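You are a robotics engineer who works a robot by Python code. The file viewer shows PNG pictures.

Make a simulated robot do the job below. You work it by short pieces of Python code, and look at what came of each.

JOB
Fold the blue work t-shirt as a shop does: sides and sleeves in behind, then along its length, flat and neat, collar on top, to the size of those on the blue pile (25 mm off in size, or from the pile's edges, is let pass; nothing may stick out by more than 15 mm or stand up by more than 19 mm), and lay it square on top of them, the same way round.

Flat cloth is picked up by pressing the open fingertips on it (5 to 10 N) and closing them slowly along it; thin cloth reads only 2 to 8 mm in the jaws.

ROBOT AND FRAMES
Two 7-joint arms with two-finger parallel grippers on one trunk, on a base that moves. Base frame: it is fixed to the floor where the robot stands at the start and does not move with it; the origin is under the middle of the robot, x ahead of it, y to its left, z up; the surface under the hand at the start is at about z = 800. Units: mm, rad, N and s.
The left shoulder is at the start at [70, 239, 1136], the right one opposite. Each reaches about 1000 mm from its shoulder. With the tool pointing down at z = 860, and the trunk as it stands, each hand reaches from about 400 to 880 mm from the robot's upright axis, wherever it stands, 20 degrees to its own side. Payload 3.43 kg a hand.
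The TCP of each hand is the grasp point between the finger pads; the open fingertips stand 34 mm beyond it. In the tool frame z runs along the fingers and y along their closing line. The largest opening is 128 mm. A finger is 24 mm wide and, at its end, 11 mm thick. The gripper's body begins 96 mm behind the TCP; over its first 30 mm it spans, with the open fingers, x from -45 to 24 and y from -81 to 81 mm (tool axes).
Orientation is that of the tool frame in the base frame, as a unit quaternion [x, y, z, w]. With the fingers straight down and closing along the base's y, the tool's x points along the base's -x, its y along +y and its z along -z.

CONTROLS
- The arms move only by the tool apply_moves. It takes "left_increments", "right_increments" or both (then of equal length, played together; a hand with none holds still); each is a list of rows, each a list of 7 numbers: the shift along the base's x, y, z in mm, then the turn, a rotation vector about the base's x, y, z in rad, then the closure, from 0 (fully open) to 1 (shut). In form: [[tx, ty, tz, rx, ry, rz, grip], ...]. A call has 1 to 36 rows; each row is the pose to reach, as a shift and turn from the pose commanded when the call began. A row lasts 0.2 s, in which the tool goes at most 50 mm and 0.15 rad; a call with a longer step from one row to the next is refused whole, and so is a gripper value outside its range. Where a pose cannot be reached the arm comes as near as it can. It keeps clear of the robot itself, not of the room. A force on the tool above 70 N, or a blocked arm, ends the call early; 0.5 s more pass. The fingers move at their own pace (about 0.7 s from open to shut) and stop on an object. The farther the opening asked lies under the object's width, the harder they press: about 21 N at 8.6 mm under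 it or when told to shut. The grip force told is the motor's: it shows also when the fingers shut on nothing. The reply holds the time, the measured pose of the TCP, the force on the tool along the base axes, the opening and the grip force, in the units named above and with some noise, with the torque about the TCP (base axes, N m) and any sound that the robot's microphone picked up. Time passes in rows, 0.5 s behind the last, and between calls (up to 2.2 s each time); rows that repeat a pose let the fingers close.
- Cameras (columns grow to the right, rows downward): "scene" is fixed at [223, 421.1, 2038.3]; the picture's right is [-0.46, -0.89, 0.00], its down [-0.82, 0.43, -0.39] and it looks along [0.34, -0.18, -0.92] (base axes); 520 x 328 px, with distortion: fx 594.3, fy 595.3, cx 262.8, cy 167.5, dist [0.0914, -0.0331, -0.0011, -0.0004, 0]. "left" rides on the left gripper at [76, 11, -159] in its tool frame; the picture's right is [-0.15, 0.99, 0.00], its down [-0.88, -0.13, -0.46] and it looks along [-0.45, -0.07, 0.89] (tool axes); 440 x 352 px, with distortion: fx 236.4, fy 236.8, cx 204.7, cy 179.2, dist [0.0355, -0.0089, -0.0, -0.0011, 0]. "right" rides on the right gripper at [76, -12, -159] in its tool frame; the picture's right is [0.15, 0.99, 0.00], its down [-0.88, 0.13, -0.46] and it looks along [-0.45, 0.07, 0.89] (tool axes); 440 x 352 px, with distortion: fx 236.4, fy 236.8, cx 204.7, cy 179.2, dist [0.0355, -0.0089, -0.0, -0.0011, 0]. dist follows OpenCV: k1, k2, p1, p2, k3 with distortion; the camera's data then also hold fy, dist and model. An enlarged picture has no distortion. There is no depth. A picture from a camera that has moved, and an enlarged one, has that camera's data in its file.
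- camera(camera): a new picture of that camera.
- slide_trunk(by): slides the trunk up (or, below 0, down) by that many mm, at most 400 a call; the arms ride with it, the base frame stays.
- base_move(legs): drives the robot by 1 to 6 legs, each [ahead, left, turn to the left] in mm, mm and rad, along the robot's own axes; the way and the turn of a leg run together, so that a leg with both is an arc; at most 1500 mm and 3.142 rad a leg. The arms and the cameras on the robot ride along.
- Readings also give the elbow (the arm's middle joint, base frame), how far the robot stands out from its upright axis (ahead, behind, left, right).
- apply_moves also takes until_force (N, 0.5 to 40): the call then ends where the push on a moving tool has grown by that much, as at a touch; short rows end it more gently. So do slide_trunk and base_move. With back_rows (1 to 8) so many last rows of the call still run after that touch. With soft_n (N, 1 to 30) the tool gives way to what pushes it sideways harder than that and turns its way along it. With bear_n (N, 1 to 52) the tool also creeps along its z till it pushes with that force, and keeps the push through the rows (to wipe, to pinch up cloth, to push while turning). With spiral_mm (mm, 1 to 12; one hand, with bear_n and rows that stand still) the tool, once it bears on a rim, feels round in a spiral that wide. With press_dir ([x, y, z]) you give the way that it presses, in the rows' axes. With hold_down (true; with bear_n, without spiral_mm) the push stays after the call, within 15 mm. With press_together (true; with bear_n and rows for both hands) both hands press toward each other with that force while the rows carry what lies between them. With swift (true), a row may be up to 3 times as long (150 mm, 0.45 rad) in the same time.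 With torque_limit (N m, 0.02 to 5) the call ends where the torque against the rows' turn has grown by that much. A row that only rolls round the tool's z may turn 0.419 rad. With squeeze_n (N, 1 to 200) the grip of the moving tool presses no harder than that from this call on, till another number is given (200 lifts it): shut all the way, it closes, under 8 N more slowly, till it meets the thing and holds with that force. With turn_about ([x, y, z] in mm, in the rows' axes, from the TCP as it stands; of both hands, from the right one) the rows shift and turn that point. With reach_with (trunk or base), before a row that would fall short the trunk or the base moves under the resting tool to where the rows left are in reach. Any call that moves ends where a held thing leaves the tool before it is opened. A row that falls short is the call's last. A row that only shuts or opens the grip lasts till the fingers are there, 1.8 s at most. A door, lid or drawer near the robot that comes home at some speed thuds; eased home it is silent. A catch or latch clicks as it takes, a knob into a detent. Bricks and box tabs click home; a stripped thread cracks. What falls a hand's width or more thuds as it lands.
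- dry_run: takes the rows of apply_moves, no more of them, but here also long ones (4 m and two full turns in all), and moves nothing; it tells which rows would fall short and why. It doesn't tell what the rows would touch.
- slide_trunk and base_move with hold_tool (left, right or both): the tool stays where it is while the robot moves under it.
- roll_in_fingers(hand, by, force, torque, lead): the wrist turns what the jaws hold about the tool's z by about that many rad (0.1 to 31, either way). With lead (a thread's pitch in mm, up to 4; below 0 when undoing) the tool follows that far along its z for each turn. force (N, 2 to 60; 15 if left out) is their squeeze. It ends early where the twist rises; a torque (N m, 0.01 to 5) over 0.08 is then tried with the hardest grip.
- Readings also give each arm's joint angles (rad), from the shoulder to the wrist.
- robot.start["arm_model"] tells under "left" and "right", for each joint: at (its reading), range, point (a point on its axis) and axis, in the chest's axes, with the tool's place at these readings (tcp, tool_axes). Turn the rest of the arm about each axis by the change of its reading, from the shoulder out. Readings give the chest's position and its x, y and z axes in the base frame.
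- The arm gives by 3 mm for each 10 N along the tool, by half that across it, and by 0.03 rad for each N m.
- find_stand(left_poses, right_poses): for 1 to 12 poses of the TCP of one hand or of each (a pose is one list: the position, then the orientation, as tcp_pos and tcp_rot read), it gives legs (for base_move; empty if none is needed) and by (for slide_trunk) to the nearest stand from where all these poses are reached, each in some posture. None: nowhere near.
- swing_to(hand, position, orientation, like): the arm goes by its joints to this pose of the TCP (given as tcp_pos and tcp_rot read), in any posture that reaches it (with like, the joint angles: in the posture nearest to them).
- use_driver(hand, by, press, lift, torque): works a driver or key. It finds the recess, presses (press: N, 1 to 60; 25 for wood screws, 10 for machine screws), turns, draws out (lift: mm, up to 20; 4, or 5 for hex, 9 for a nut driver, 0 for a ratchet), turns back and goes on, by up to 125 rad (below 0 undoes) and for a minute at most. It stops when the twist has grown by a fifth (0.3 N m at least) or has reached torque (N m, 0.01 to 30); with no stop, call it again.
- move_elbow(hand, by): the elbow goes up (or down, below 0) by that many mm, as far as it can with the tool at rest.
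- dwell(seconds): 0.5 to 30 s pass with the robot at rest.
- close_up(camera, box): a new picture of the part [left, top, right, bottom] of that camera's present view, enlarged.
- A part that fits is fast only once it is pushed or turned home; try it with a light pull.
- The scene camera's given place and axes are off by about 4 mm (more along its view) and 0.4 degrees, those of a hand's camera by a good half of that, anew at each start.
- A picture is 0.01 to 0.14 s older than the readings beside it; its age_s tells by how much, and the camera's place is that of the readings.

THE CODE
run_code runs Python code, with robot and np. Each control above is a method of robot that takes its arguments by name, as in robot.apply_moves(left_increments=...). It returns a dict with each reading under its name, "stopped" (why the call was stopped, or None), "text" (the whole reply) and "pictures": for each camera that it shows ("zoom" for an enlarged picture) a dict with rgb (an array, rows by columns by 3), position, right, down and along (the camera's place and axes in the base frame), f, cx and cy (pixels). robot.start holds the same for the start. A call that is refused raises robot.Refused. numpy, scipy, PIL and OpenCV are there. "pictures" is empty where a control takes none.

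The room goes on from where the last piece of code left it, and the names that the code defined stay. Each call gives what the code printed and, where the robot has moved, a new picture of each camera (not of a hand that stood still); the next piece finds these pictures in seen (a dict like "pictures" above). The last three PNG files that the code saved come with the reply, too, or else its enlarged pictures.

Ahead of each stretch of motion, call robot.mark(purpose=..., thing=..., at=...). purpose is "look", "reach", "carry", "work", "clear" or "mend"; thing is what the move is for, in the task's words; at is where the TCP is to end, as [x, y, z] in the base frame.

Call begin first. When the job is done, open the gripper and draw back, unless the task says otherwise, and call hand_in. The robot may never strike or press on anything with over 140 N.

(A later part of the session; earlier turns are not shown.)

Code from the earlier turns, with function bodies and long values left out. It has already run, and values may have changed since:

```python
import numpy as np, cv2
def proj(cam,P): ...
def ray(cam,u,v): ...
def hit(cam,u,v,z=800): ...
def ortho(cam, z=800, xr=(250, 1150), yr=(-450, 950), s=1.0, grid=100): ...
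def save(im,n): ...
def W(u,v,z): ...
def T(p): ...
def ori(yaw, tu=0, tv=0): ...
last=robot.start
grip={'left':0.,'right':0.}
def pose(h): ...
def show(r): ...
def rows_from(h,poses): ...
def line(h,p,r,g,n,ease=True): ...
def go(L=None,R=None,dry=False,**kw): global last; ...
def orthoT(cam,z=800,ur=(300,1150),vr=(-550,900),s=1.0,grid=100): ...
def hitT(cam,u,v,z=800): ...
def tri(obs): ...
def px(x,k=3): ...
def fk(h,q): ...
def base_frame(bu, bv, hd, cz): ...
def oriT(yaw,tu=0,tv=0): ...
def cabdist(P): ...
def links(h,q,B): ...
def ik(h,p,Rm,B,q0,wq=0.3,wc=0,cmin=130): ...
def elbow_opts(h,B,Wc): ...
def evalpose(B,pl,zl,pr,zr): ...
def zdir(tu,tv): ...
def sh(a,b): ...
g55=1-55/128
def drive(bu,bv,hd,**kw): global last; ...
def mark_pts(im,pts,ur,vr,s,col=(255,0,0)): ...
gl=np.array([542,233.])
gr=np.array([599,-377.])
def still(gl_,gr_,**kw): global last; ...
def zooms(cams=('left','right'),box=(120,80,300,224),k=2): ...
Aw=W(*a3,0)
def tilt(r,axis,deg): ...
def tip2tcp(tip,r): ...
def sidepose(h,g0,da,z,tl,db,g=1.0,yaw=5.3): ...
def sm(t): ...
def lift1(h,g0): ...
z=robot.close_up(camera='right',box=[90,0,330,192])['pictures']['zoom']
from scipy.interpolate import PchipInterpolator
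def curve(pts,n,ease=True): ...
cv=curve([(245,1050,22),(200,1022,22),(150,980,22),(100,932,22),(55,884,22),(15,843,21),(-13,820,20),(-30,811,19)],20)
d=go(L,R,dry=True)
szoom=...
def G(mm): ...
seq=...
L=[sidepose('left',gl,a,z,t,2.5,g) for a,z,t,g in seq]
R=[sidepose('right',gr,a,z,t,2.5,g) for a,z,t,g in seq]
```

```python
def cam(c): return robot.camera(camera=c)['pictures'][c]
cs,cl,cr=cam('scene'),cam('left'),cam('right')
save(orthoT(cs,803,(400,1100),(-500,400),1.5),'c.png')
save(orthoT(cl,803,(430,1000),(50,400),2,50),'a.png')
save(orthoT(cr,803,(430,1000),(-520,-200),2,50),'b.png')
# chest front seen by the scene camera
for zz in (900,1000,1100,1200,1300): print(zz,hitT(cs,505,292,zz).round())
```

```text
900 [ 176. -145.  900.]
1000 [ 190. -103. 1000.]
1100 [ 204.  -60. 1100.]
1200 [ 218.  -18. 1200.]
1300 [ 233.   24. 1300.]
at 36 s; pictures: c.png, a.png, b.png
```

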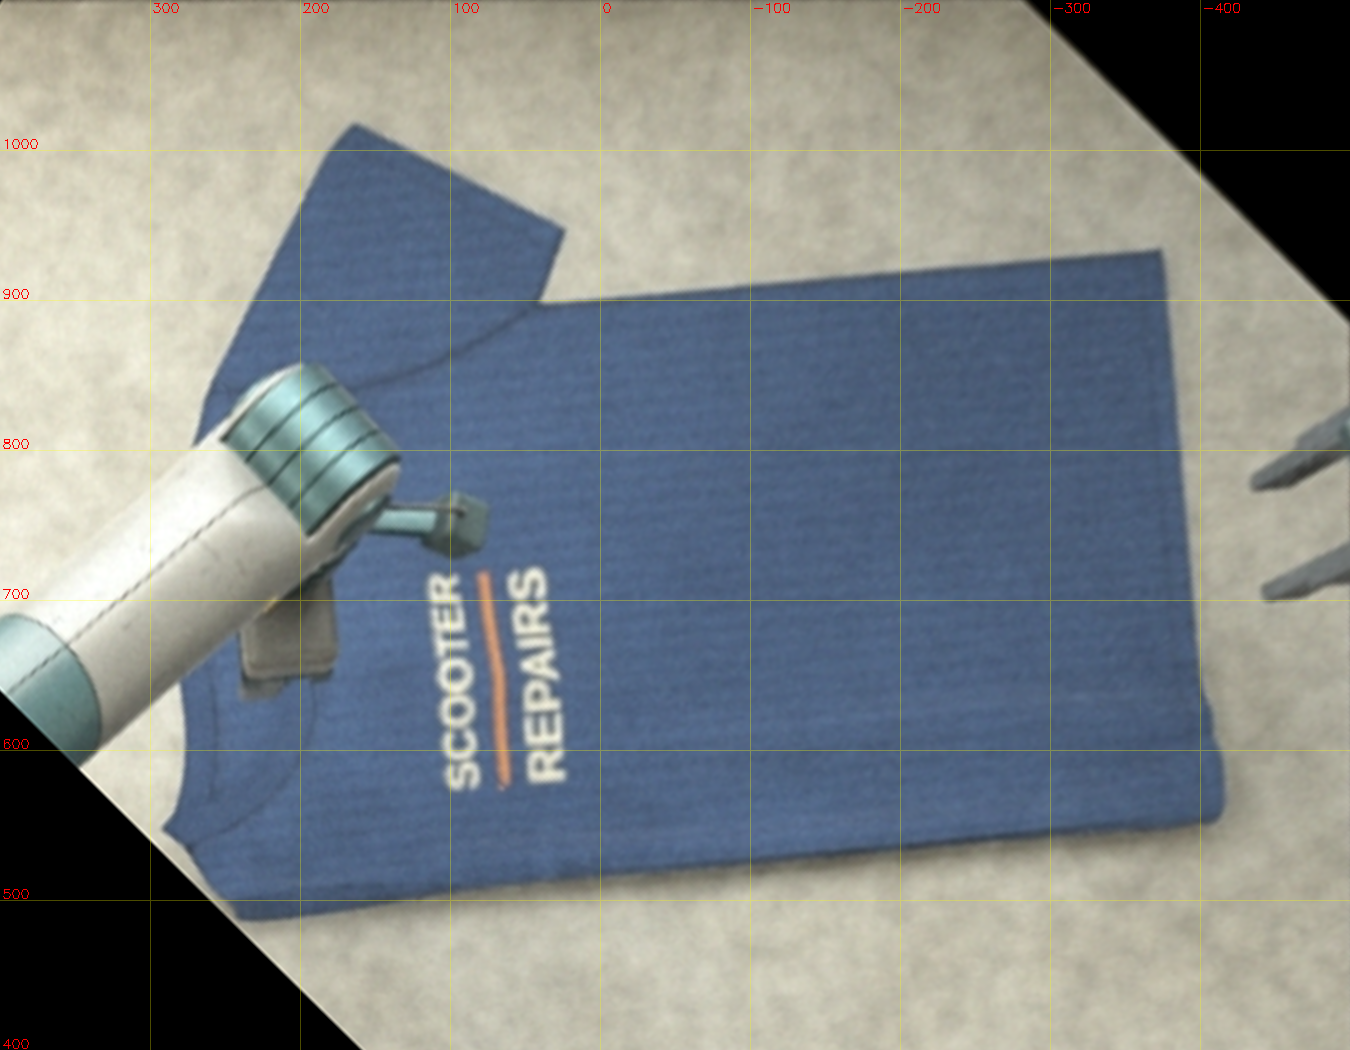

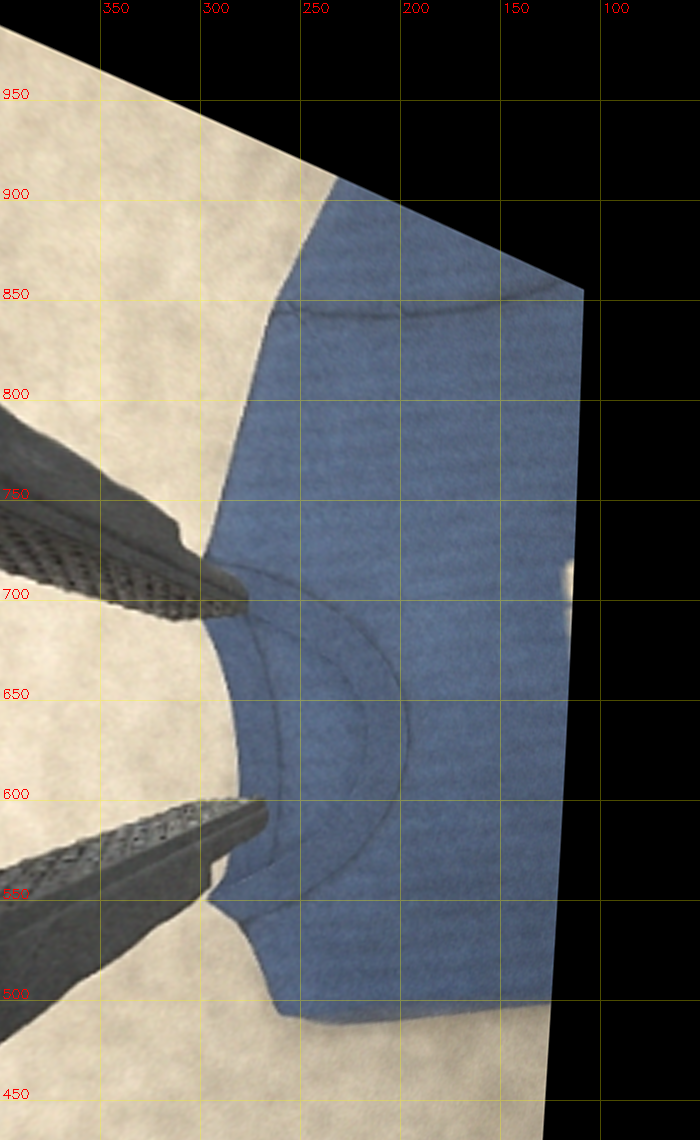

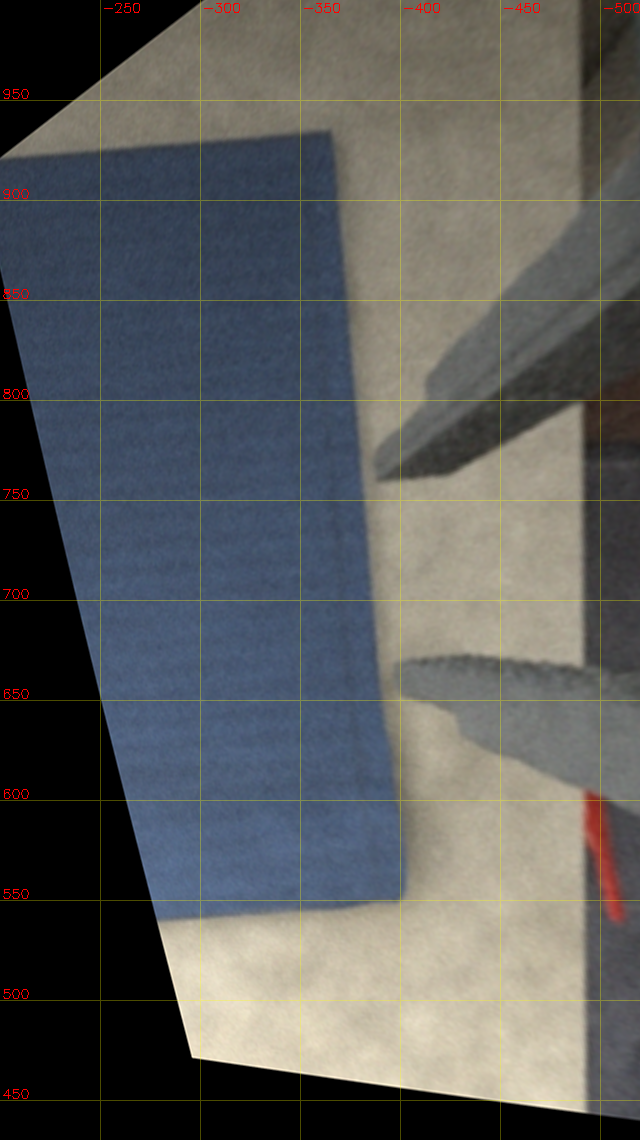

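```python
gl=np.array([782,254.]); gr=np.array([835.8,-353.4])
robot.mark(purpose='reach',thing='blue work t-shirt, far side fold line',at=W(*gl,836).tolist())
r=drive(150,-68,0)
if not r['stopped']:
    L=line('left',W(*gl,840),ori(95.1),g55,6); R=line('right',W(*gr,840),ori(-84.9),g55,6)
    r=go(L,R)
```

```text
leg [1.07236e+02 5.00200e+00 2.00000e-03]
left uvz [756.5 251.4 952.5] F [-0.6  0.7  0.1] open 55.0 gf 0.2 elbow [ 504.  476. 1237.] q [ 1.96  0.87 -1.99  1.77 -1.35  1.41 -0.64]
right uvz [ 814.5 -363.8  952. ] F [-0.2  0.5  0. ] open 55.0 gf 0.1 elbow [ 552. -582. 1167.] q [ 1.66  0.76 -1.57  1.55 -1.51  1.63 -0.87]
t 37.9 stopped None base [164.5, -23.0, 0.293] chest z 1135.6
base uv [150.6 -70.1   0. ] hd -0.2 out [730.0, 300.0, 630.0, 580.0]
left uvz [782.5 254.2 839.5] F [0.8 0.2 0.6] open 55.0 gf 0.0 elbow [ 533.  461. 1184.] q [ 1.77  0.82 -2.04  1.67 -1.46  1.24 -0.68]
right uvz [ 836.5 -353.3  839.4] F [-0.7  0.1  0.2] open 55.0 gf 0.0 elbow [ 567. -562. 1110.] q [ 1.5   0.7  -1.61  1.46 -1.61  1.48 -0.9 ]
t 40.0 stopped None base [164.5, -23.1, 0.293] chest z 1135.3
at 40 s; pictures: scene, right, left
```

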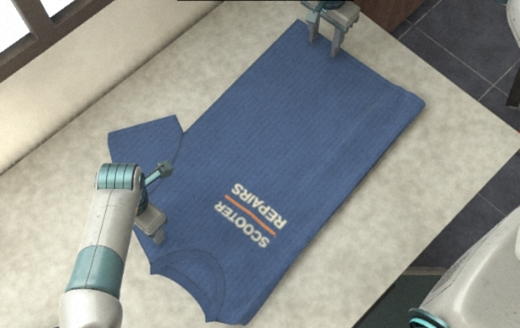

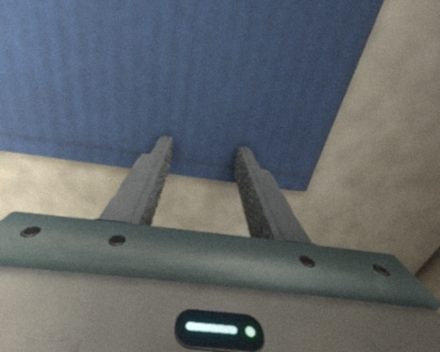

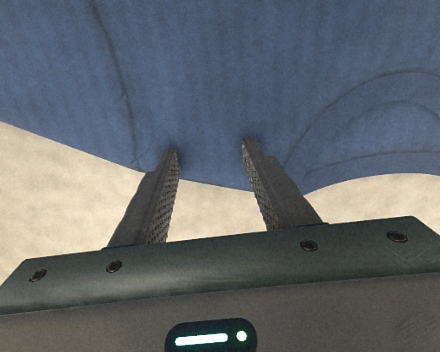

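```python
robot.mark(purpose='work',thing='blue work t-shirt, pinch far fold line',at=(W(*gl,836)-24*Aw).tolist())
ops=[55]*5+[50,45,40,35,30,25,20,14.5,0,0,0,0]
rows=[]
for o in ops:
    d=-Aw*(55-max(o,7))/2
    rows.append([float(d[0]),float(d[1]),0,0,0,0,float(G(o))])
r=robot.apply_moves(left_increments=rows,right_increments=rows,bear_n=7); last=r; show(r); grip['left']=grip['right']=1.
zooms(box=(90,0,330,192),k=2)
cs2=cam('scene'); save(orthoT(cs2,803,(400,1100),(-500,400),1.5),'c.png')
```

```text
left uvz [759.9 251.2 836.5] F [3.4 0.3 6.9] open 5.5 gf 4.4 elbow [ 523.  472. 1183.] q [ 1.78  0.85 -2.04  1.76 -1.5   1.23 -0.62]
right uvz [ 813.4 -355.8  835.8] F [2.6 0.5 7.2] open 7.5 gf 3.7 elbow [ 554. -578. 1107.] q [ 1.49  0.75 -1.61  1.56 -1.63  1.47 -0.84]
t 44.5 stopped None base [164.5, -23.0, 0.293] chest z 1135.4
at 45 s; pictures: scene, right, left, z_left.png, z_right.png, c.png
```

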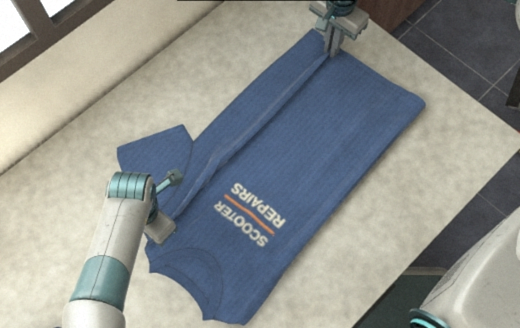

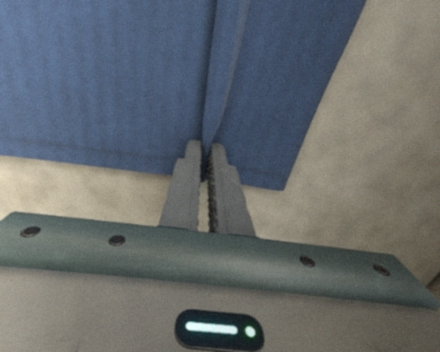

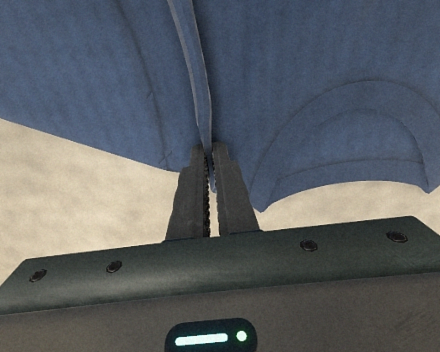

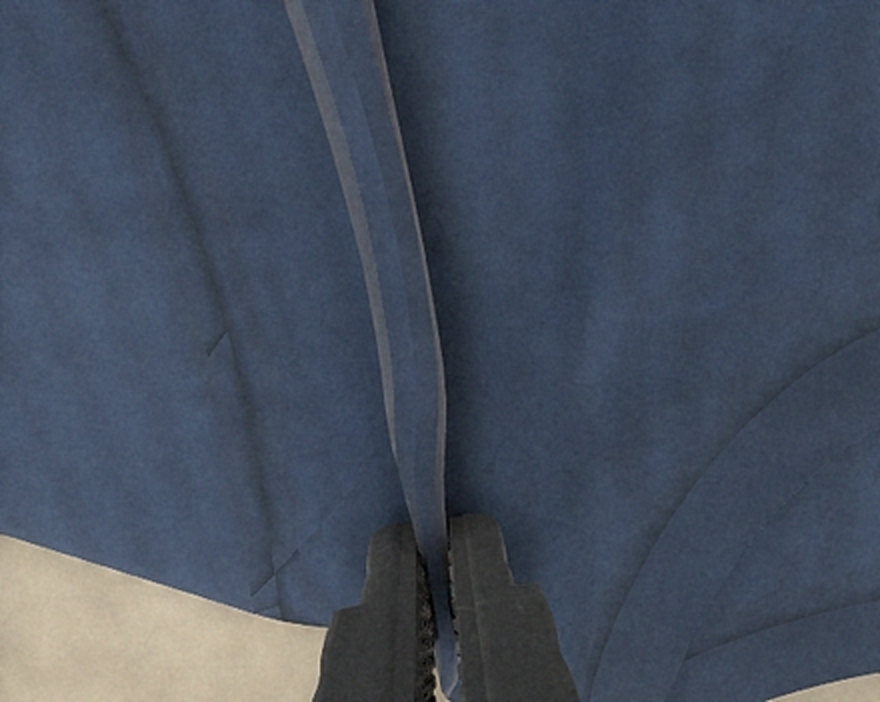

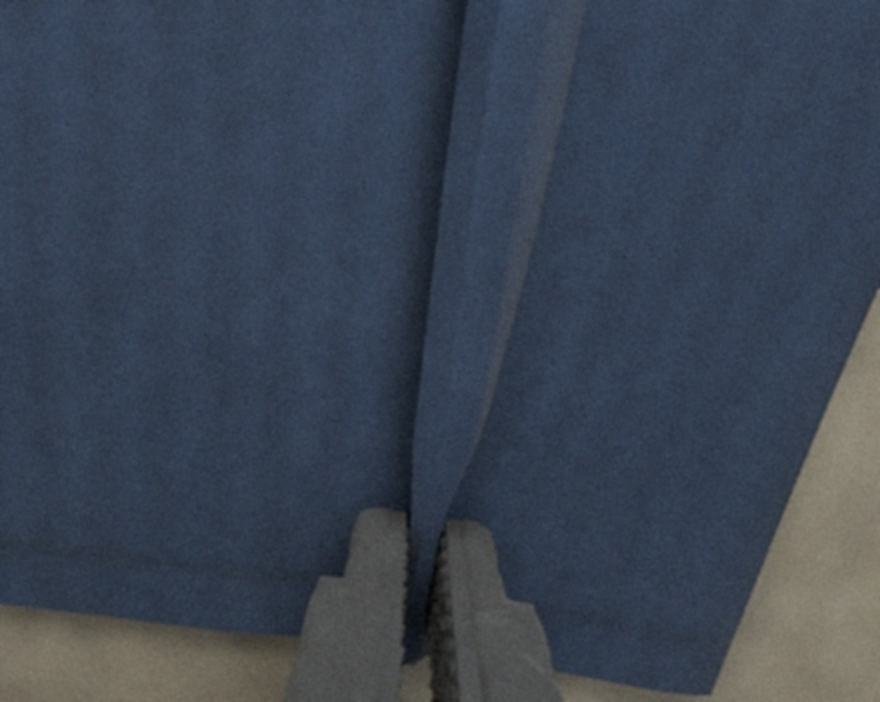

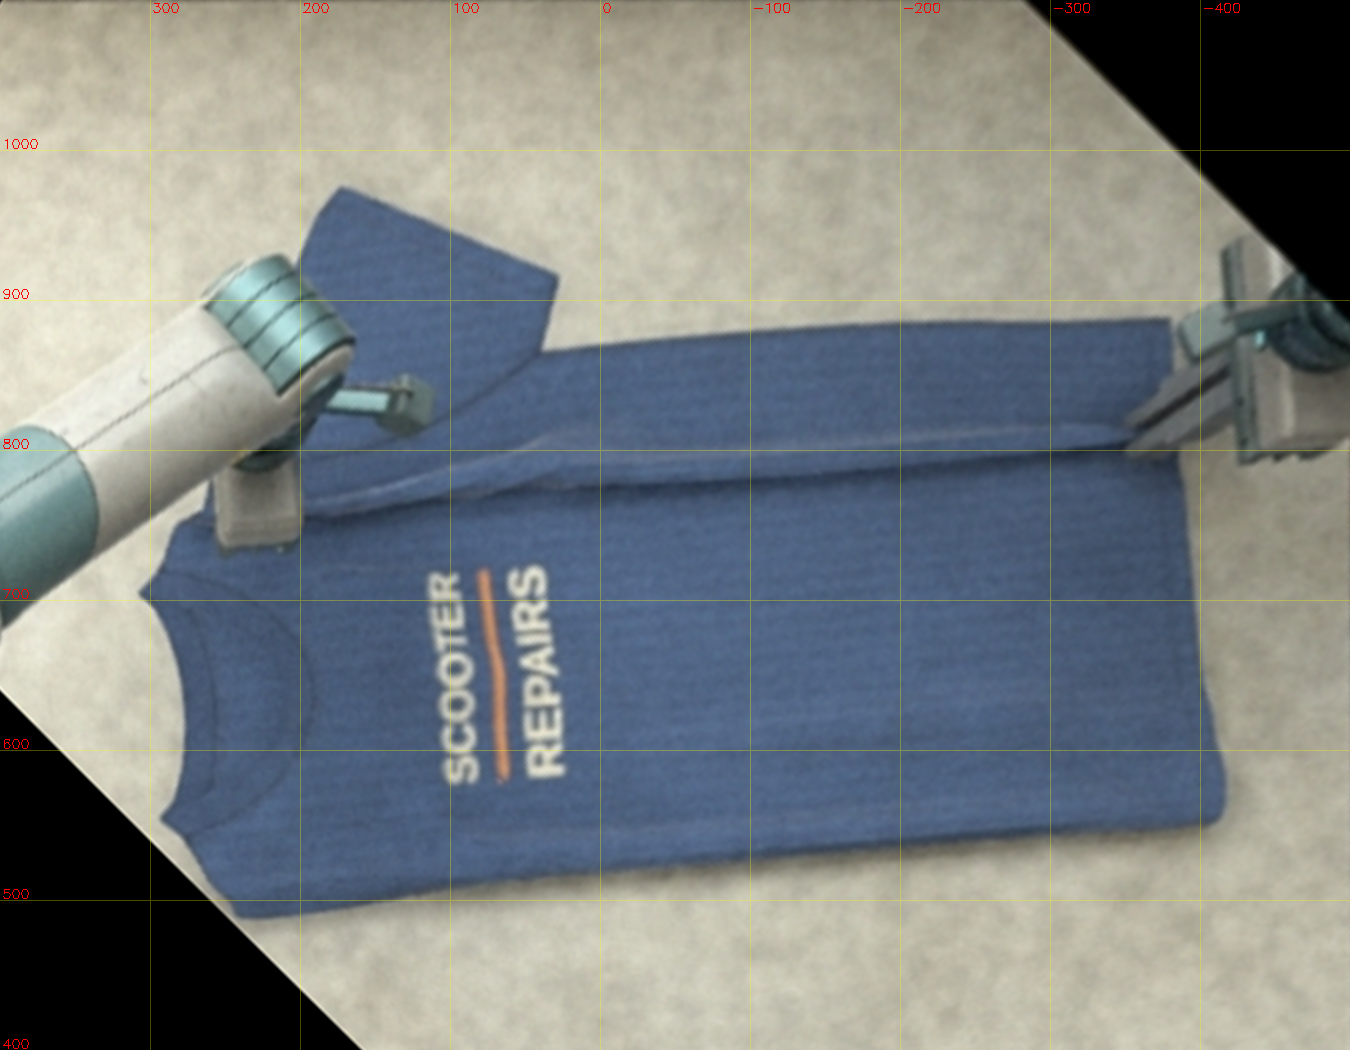

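```python
gl2=T(last['left_tcp_pos'])[:2]; gr2=T(last['right_tcp_pos'])[:2]
def lift2(h,g0):
    out=[]; n=15
    for i in range(1,n+1):
        s=sm(i/n)
        out.append(sidepose(h,g0,-243*(0.8*s+0.2*s*s),802+245*(1.15*s-0.15*s*s),-22*s,2.5*min(1,3*s),yaw=5.1))
    return out
L=lift2('left',gl2);R=lift2('right',gr2)
cv=curve([(-243,1047,-22),(-220,1023,-22),(-170,973,-22),(-120,921,-22),(-76,875,-22),(-37,839,-22),(-13,820,-22),(2,812,-22)],19)
L2=[sidepose('left',gl2,a,z,t,2.5,yaw=5.1) for a,z,t in cv]; R2=[sidepose('right',gr2,a,z,t,2.5,yaw=5.1) for a,z,t in cv]
d=go(L+L2,R+R2,dry=True)
if 'every row' in d['text']:
    robot.mark(purpose='work',thing='blue work t-shirt, fold far side under',at=L[-1][0].tolist())
    r=go(L,R)
    zooms(box=(90,0,330,192),k=2); szoom()
```

```text
every row is in reach
left uvz [ 529.   233.2 1075.1] F [ 0.4  0.2 -2.5] open 5.3 gf 3.2 elbow [ 426.  520. 1275.] q [ 2.22  1.03 -1.9   2.15 -0.82  1.74 -0.37]
right uvz [ 583.9 -379.3 1075.3] F [-0.   1.7 -0.7] open 3.7 gf 21.1 elbow [ 467. -640. 1258.] q [ 2.05  0.95 -1.76  1.98 -0.92  1.88 -0.58]
t 48.4 stopped None base [164.5, -23.1, 0.293] chest z 1135.2
at 50 s; pictures: scene, right, left, z_left.png, z_right.png, s.png
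```

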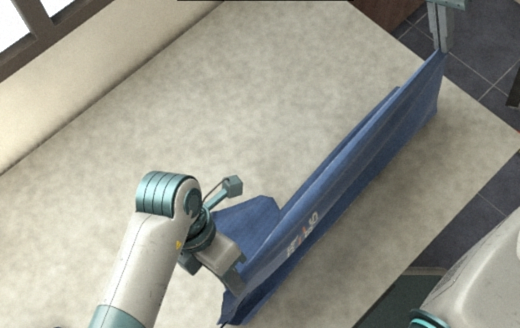

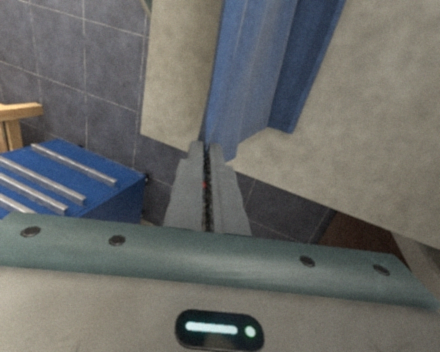

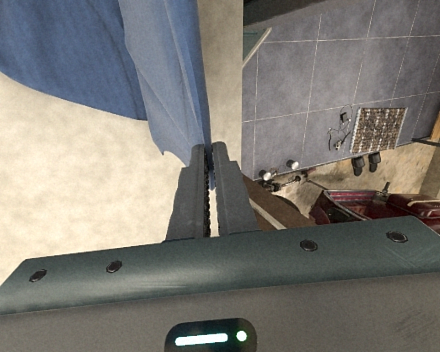

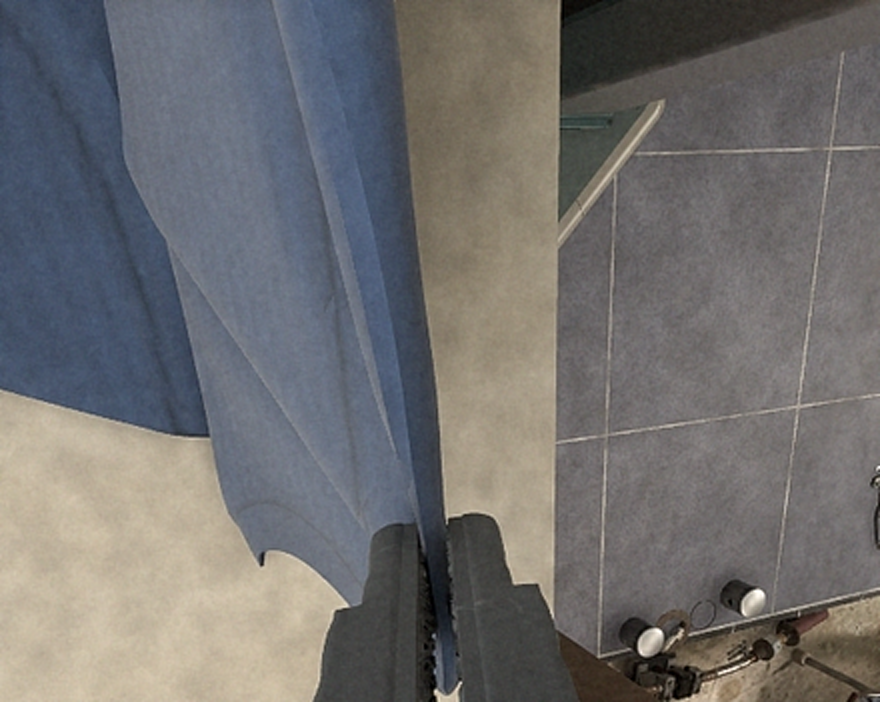

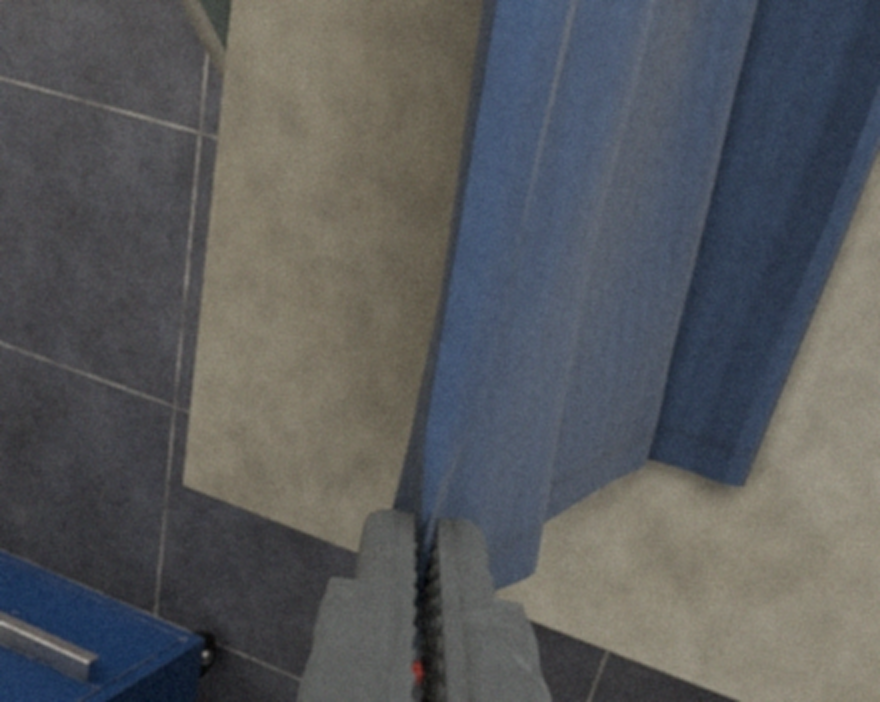

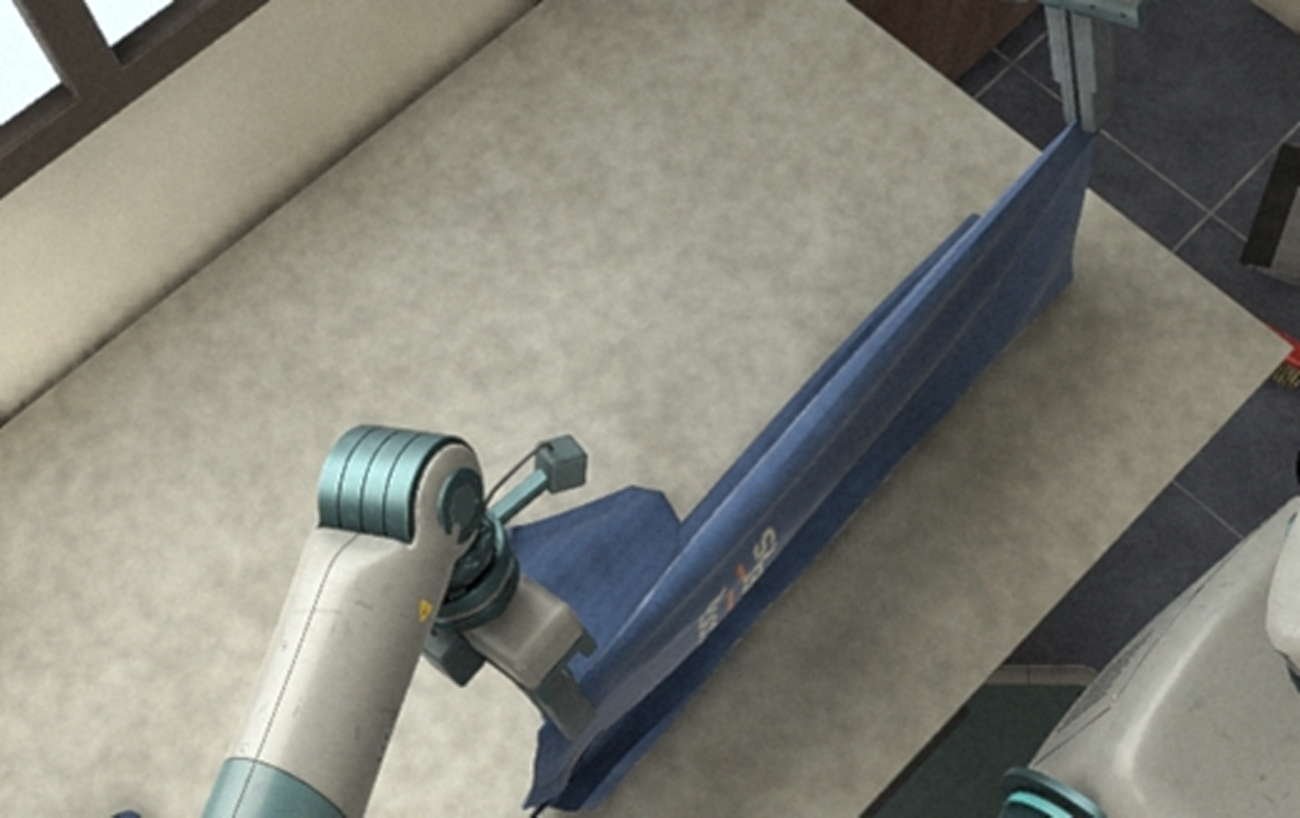

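```python
z=robot.close_up(camera='scene',box=[190,160,330,260])['pictures']['zoom']; save(cv2.resize(z['rgb'],None,fx=2.2,fy=2.2,interpolation=cv2.INTER_CUBIC),'a.png')
z=robot.close_up(camera='left',box=[0,0,200,160])['pictures']['zoom']; save(cv2.resize(z['rgb'],None,fx=2.5,fy=2.5,interpolation=cv2.INTER_CUBIC),'b.png')
cs3=cam('scene'); cl=cam('left'); cr=cam('right')
a=orthoT(cs3,803,(400,900),(-500,400),1.4)
b=orthoT(cl,803,(400,900),(-50,400),1.4); c=orthoT(cr,803,(400,900),(-500,-50),1.4)
save(np.vstack([a,np.hstack([b,c])[:,:a.shape[1]]]),'c.png')
```

```text
at 50 s; pictures: a.png, b.png, c.png
```

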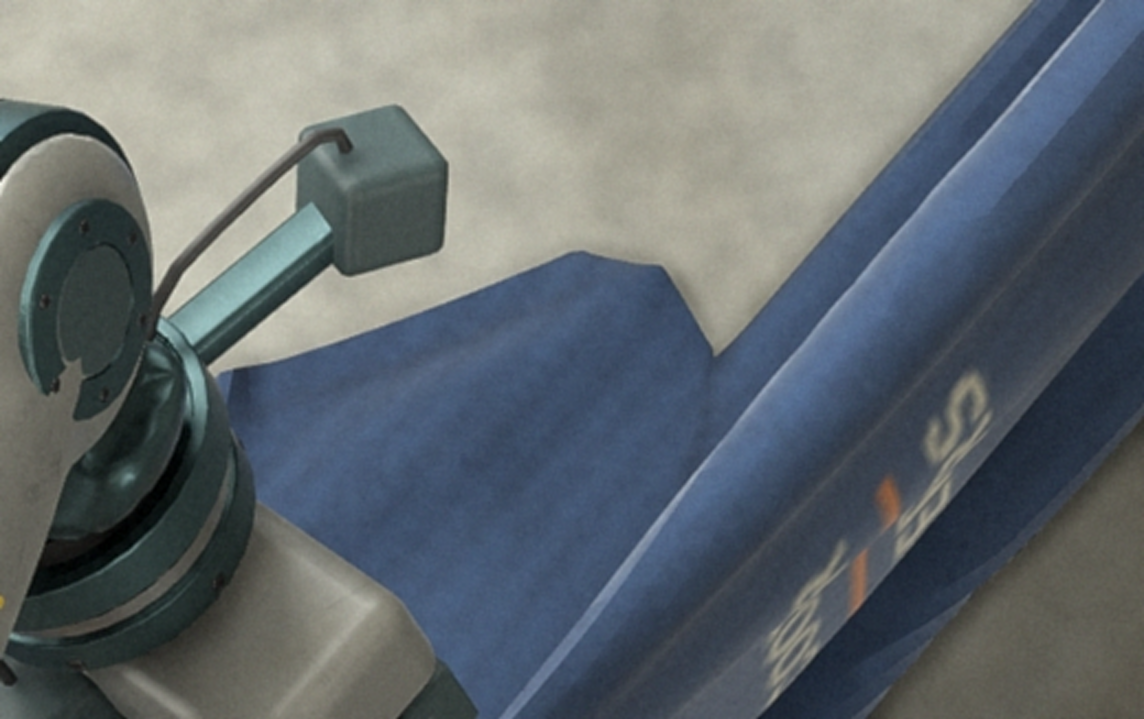

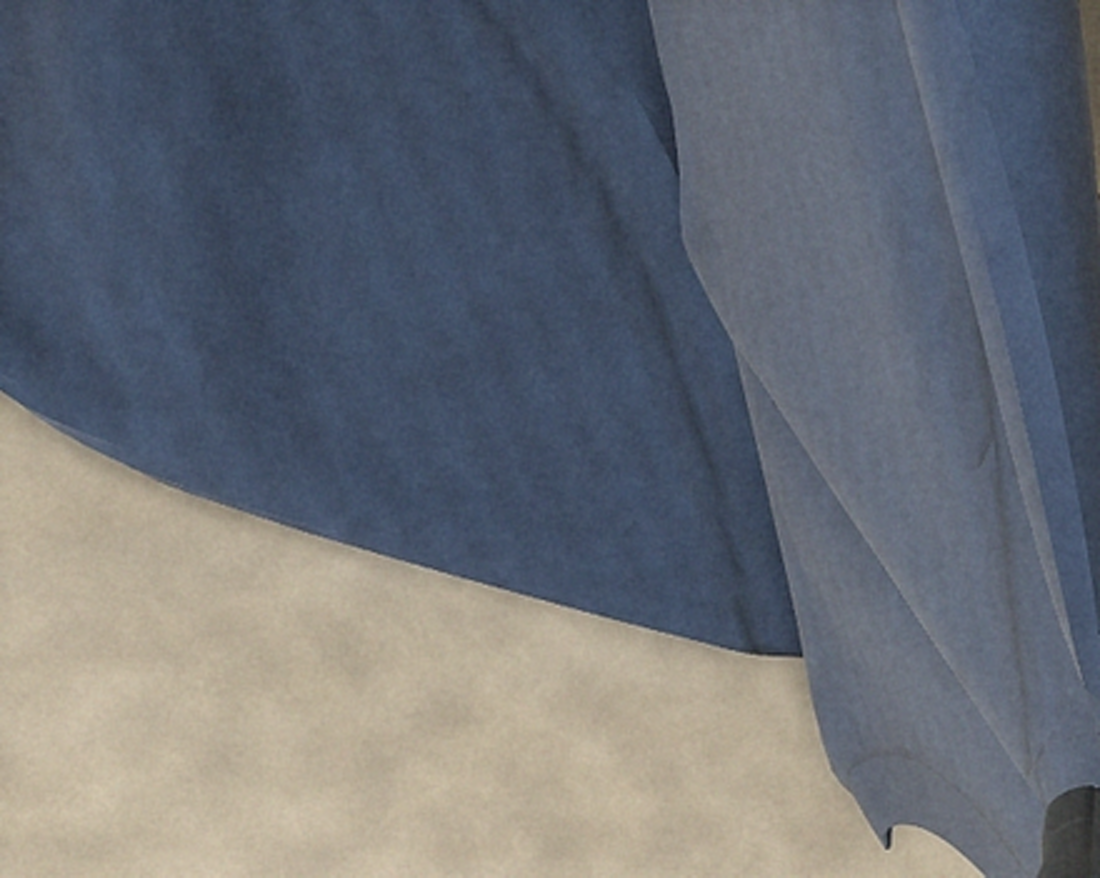

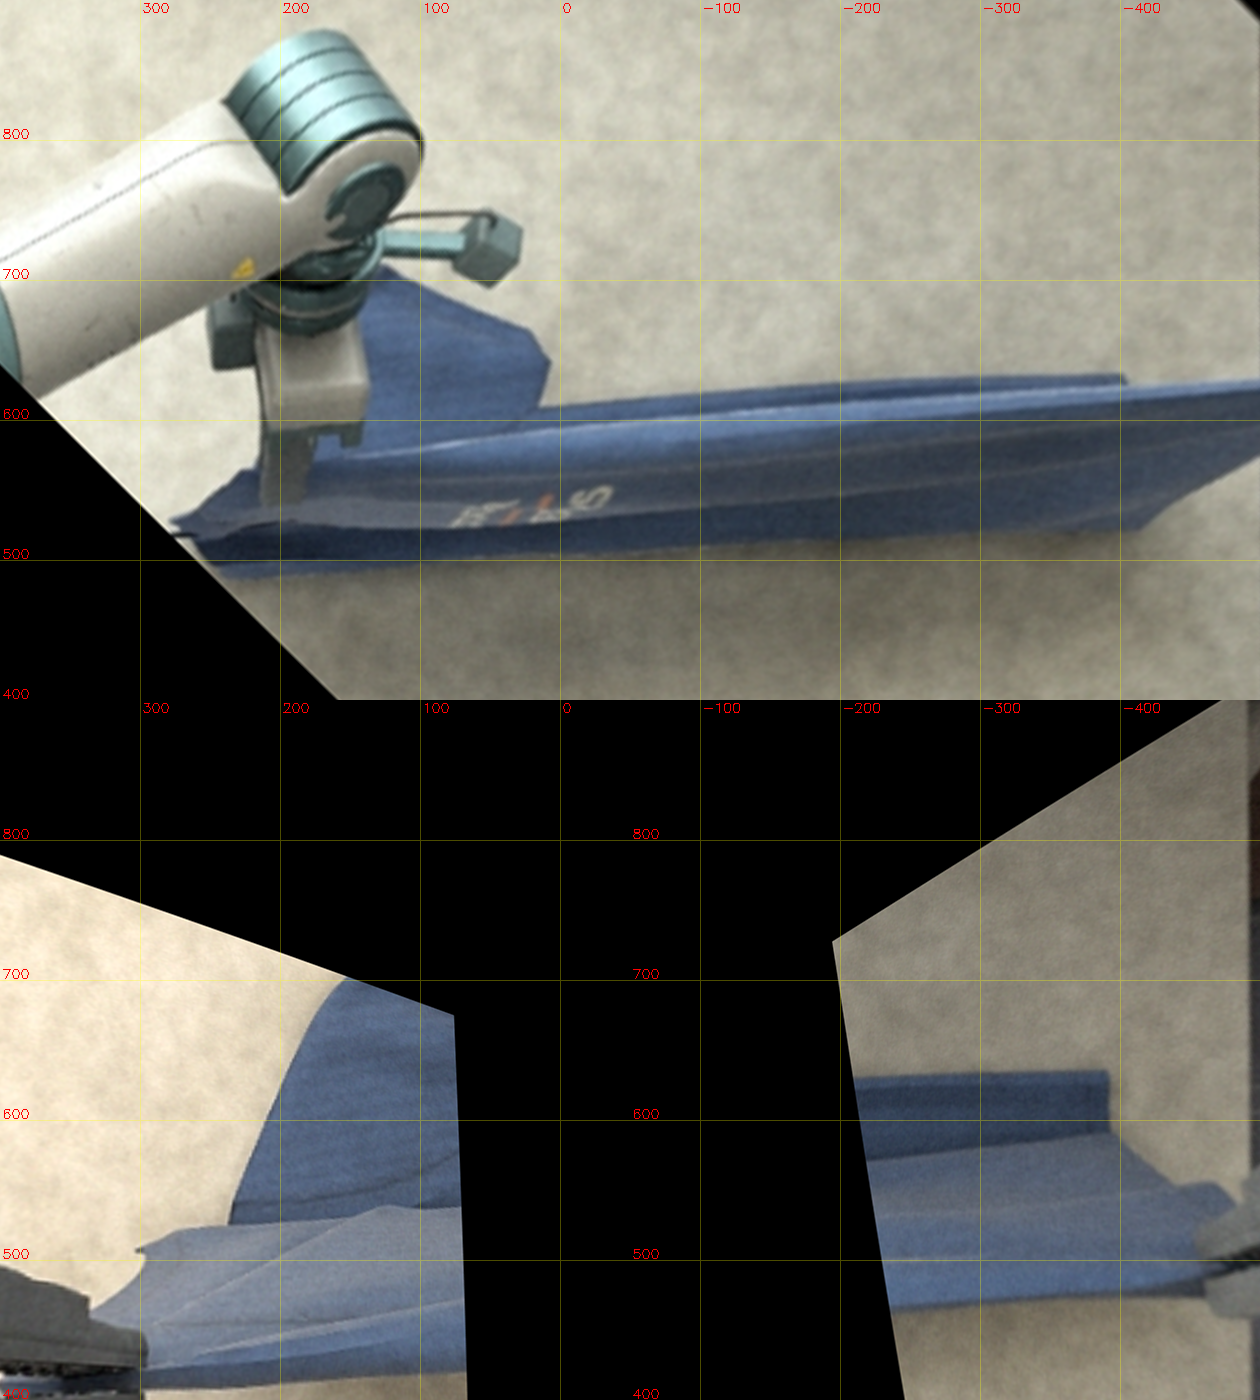

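```python
cv=curve([(-243,1047,-22),(-231,1026,-24),(-200,1003,-26),(-170,957,-28),(-142,906,-30),(-115,886,-30),(-75,865,-29),(-35,838,-27),(-12,821,-25),(2,813,-24)],20)
L2=[sidepose('left',gl2,a,z,t,2.5,yaw=5.1) for a,z,t in cv]; R2=[sidepose('right',gr2,a,z,t,2.5,yaw=5.1) for a,z,t in cv]
d=go(L2,R2,dry=True)
if 'every row' in d['text']:
    robot.mark(purpose='work',thing='blue work t-shirt, fold far side under',at=L2[-1][0].tolist())
    r=go(L2,R2)
    zooms(box=(90,0,330,192),k=2)
    cs3=cam('scene'); save(orthoT(cs3,803,(400,1000),(-500,400),1.5),'c.png')
```

```text
every row is in reach
left uvz [775.6 255.1 844.1] F [-0.6  0.4 -0.9] open 5.3 gf 3.7 elbow [ 578.  408. 1164.] q [ 1.69  0.66 -2.01  1.28 -1.12  1.58 -0.96]
right uvz [ 828.6 -357.   844.1] F [-0.7  1.6  0.8] open 3.7 gf 20.5 elbow [ 617. -476. 1140.] q [ 1.61  0.47 -1.91  1.   -1.21  1.71 -1.17]
t 55.5 stopped None base [164.5, -23.1, 0.293] chest z 1136.4
at 58 s; pictures: scene, right, left, z_left.png, z_right.png, c.png
```

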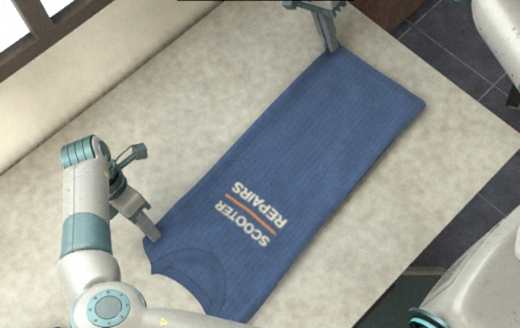

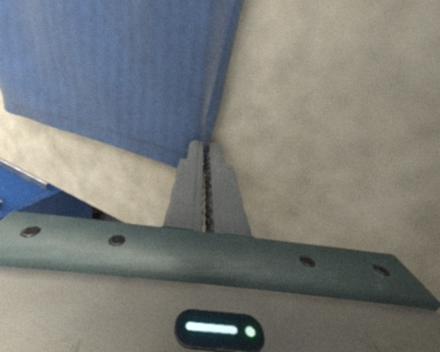

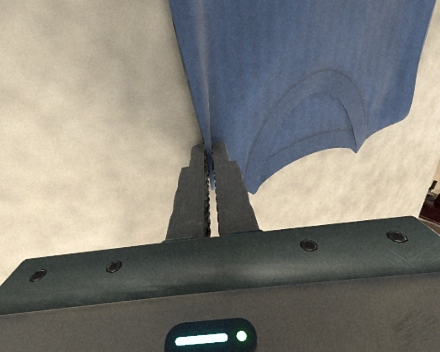

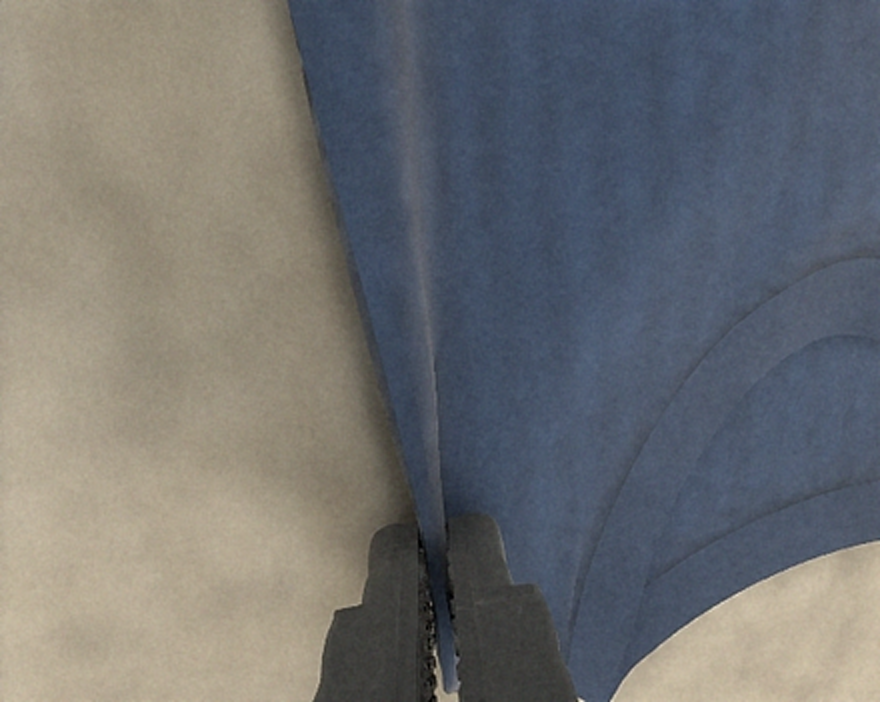

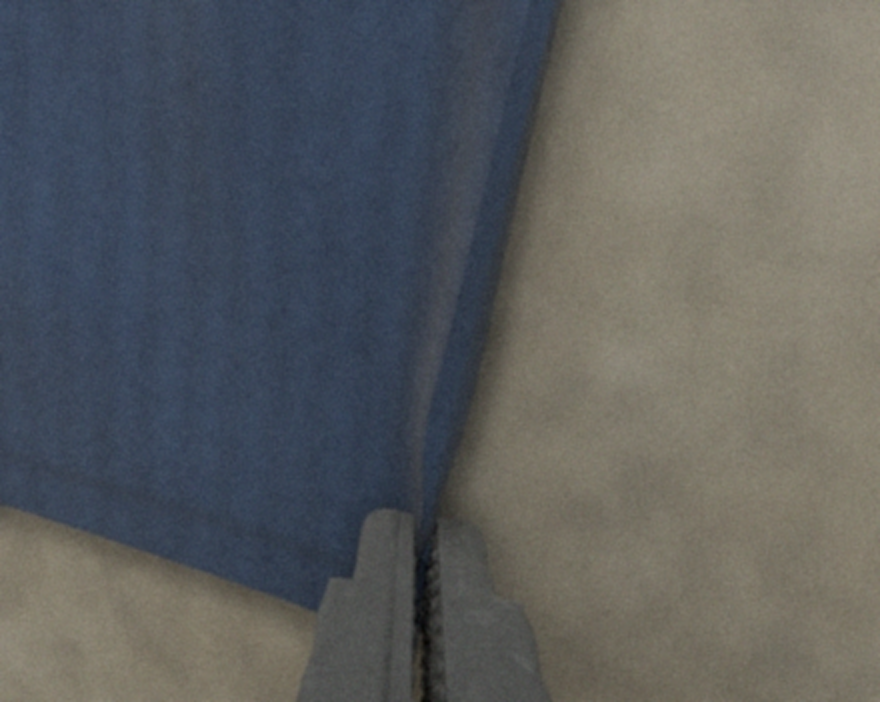

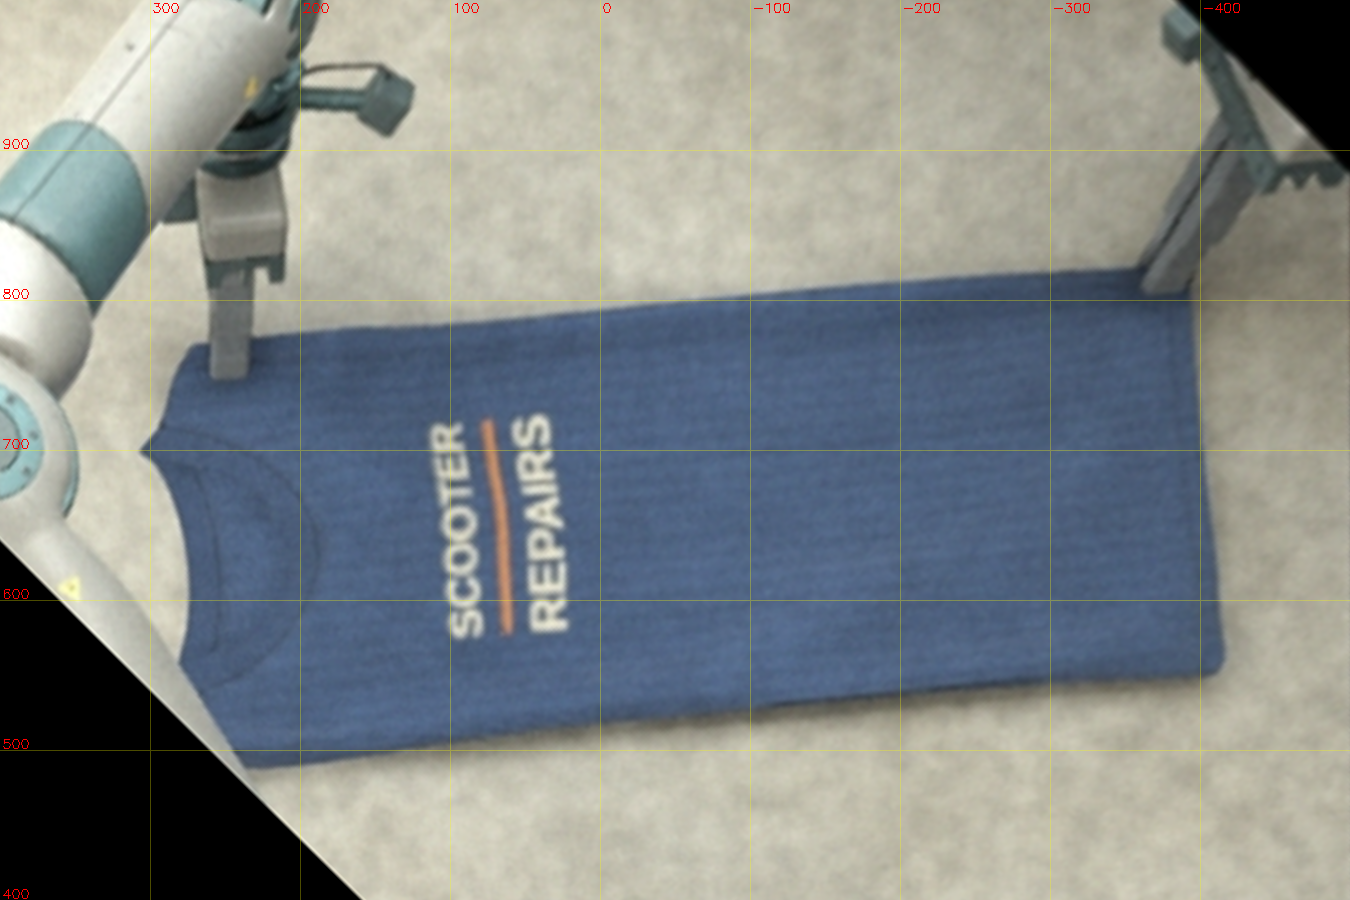

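```python
seq=[(4,816,-22,G(28)),(6,820,-20,G(48)),(9,824,-17,g55),(14,836,-13,g55),(14,860,-8,g55),(3,890,-3,g55),(-20,915,0,g55),(-45,930,0,g55)]
L=[sidepose('left',gl2,a,z,t,2.5,g,yaw=5.1) for a,z,t,g in seq]; R=[sidepose('right',gr2,a,z,t,2.5,g,yaw=5.1) for a,z,t,g in seq]
robot.mark(purpose='clear',thing='blue work t-shirt, far fold',at=L[-1][0].tolist())
r=go(L,R)
cs4,cl4,cr4=cam('scene'),cam('left'),cam('right')
save(orthoT(cs4,810,(400,1000),(-500,400),1.5,50),'c.png')
save(np.hstack([orthoT(cl4,810,(430,900),(50,400),2,50),orthoT(cr4,810,(430,900),(-500,-150),2,50)]),'a.png')
szoom((150,20,450,328))
```

```text
left uvz [715.  249.5 964.2] F [ 1.1 -0.   1. ] open 54.8 gf 0.1 elbow [ 481.  495. 1242.] q [ 2.01  0.93 -1.98  1.92 -1.35  1.43 -0.57]
right uvz [ 769.  -363.1  963.5] F [ 0.1 -0.1 -0.1] open 55.2 gf 0.1 elbow [ 523. -600. 1228.] q [ 1.9   0.82 -1.87  1.73 -1.36  1.47 -0.79]
t 61.5 stopped None base [164.5, -23.0, 0.293] chest z 1135.5
at 61 s; pictures: scene, right, left, c.png, a.png, s.png
```

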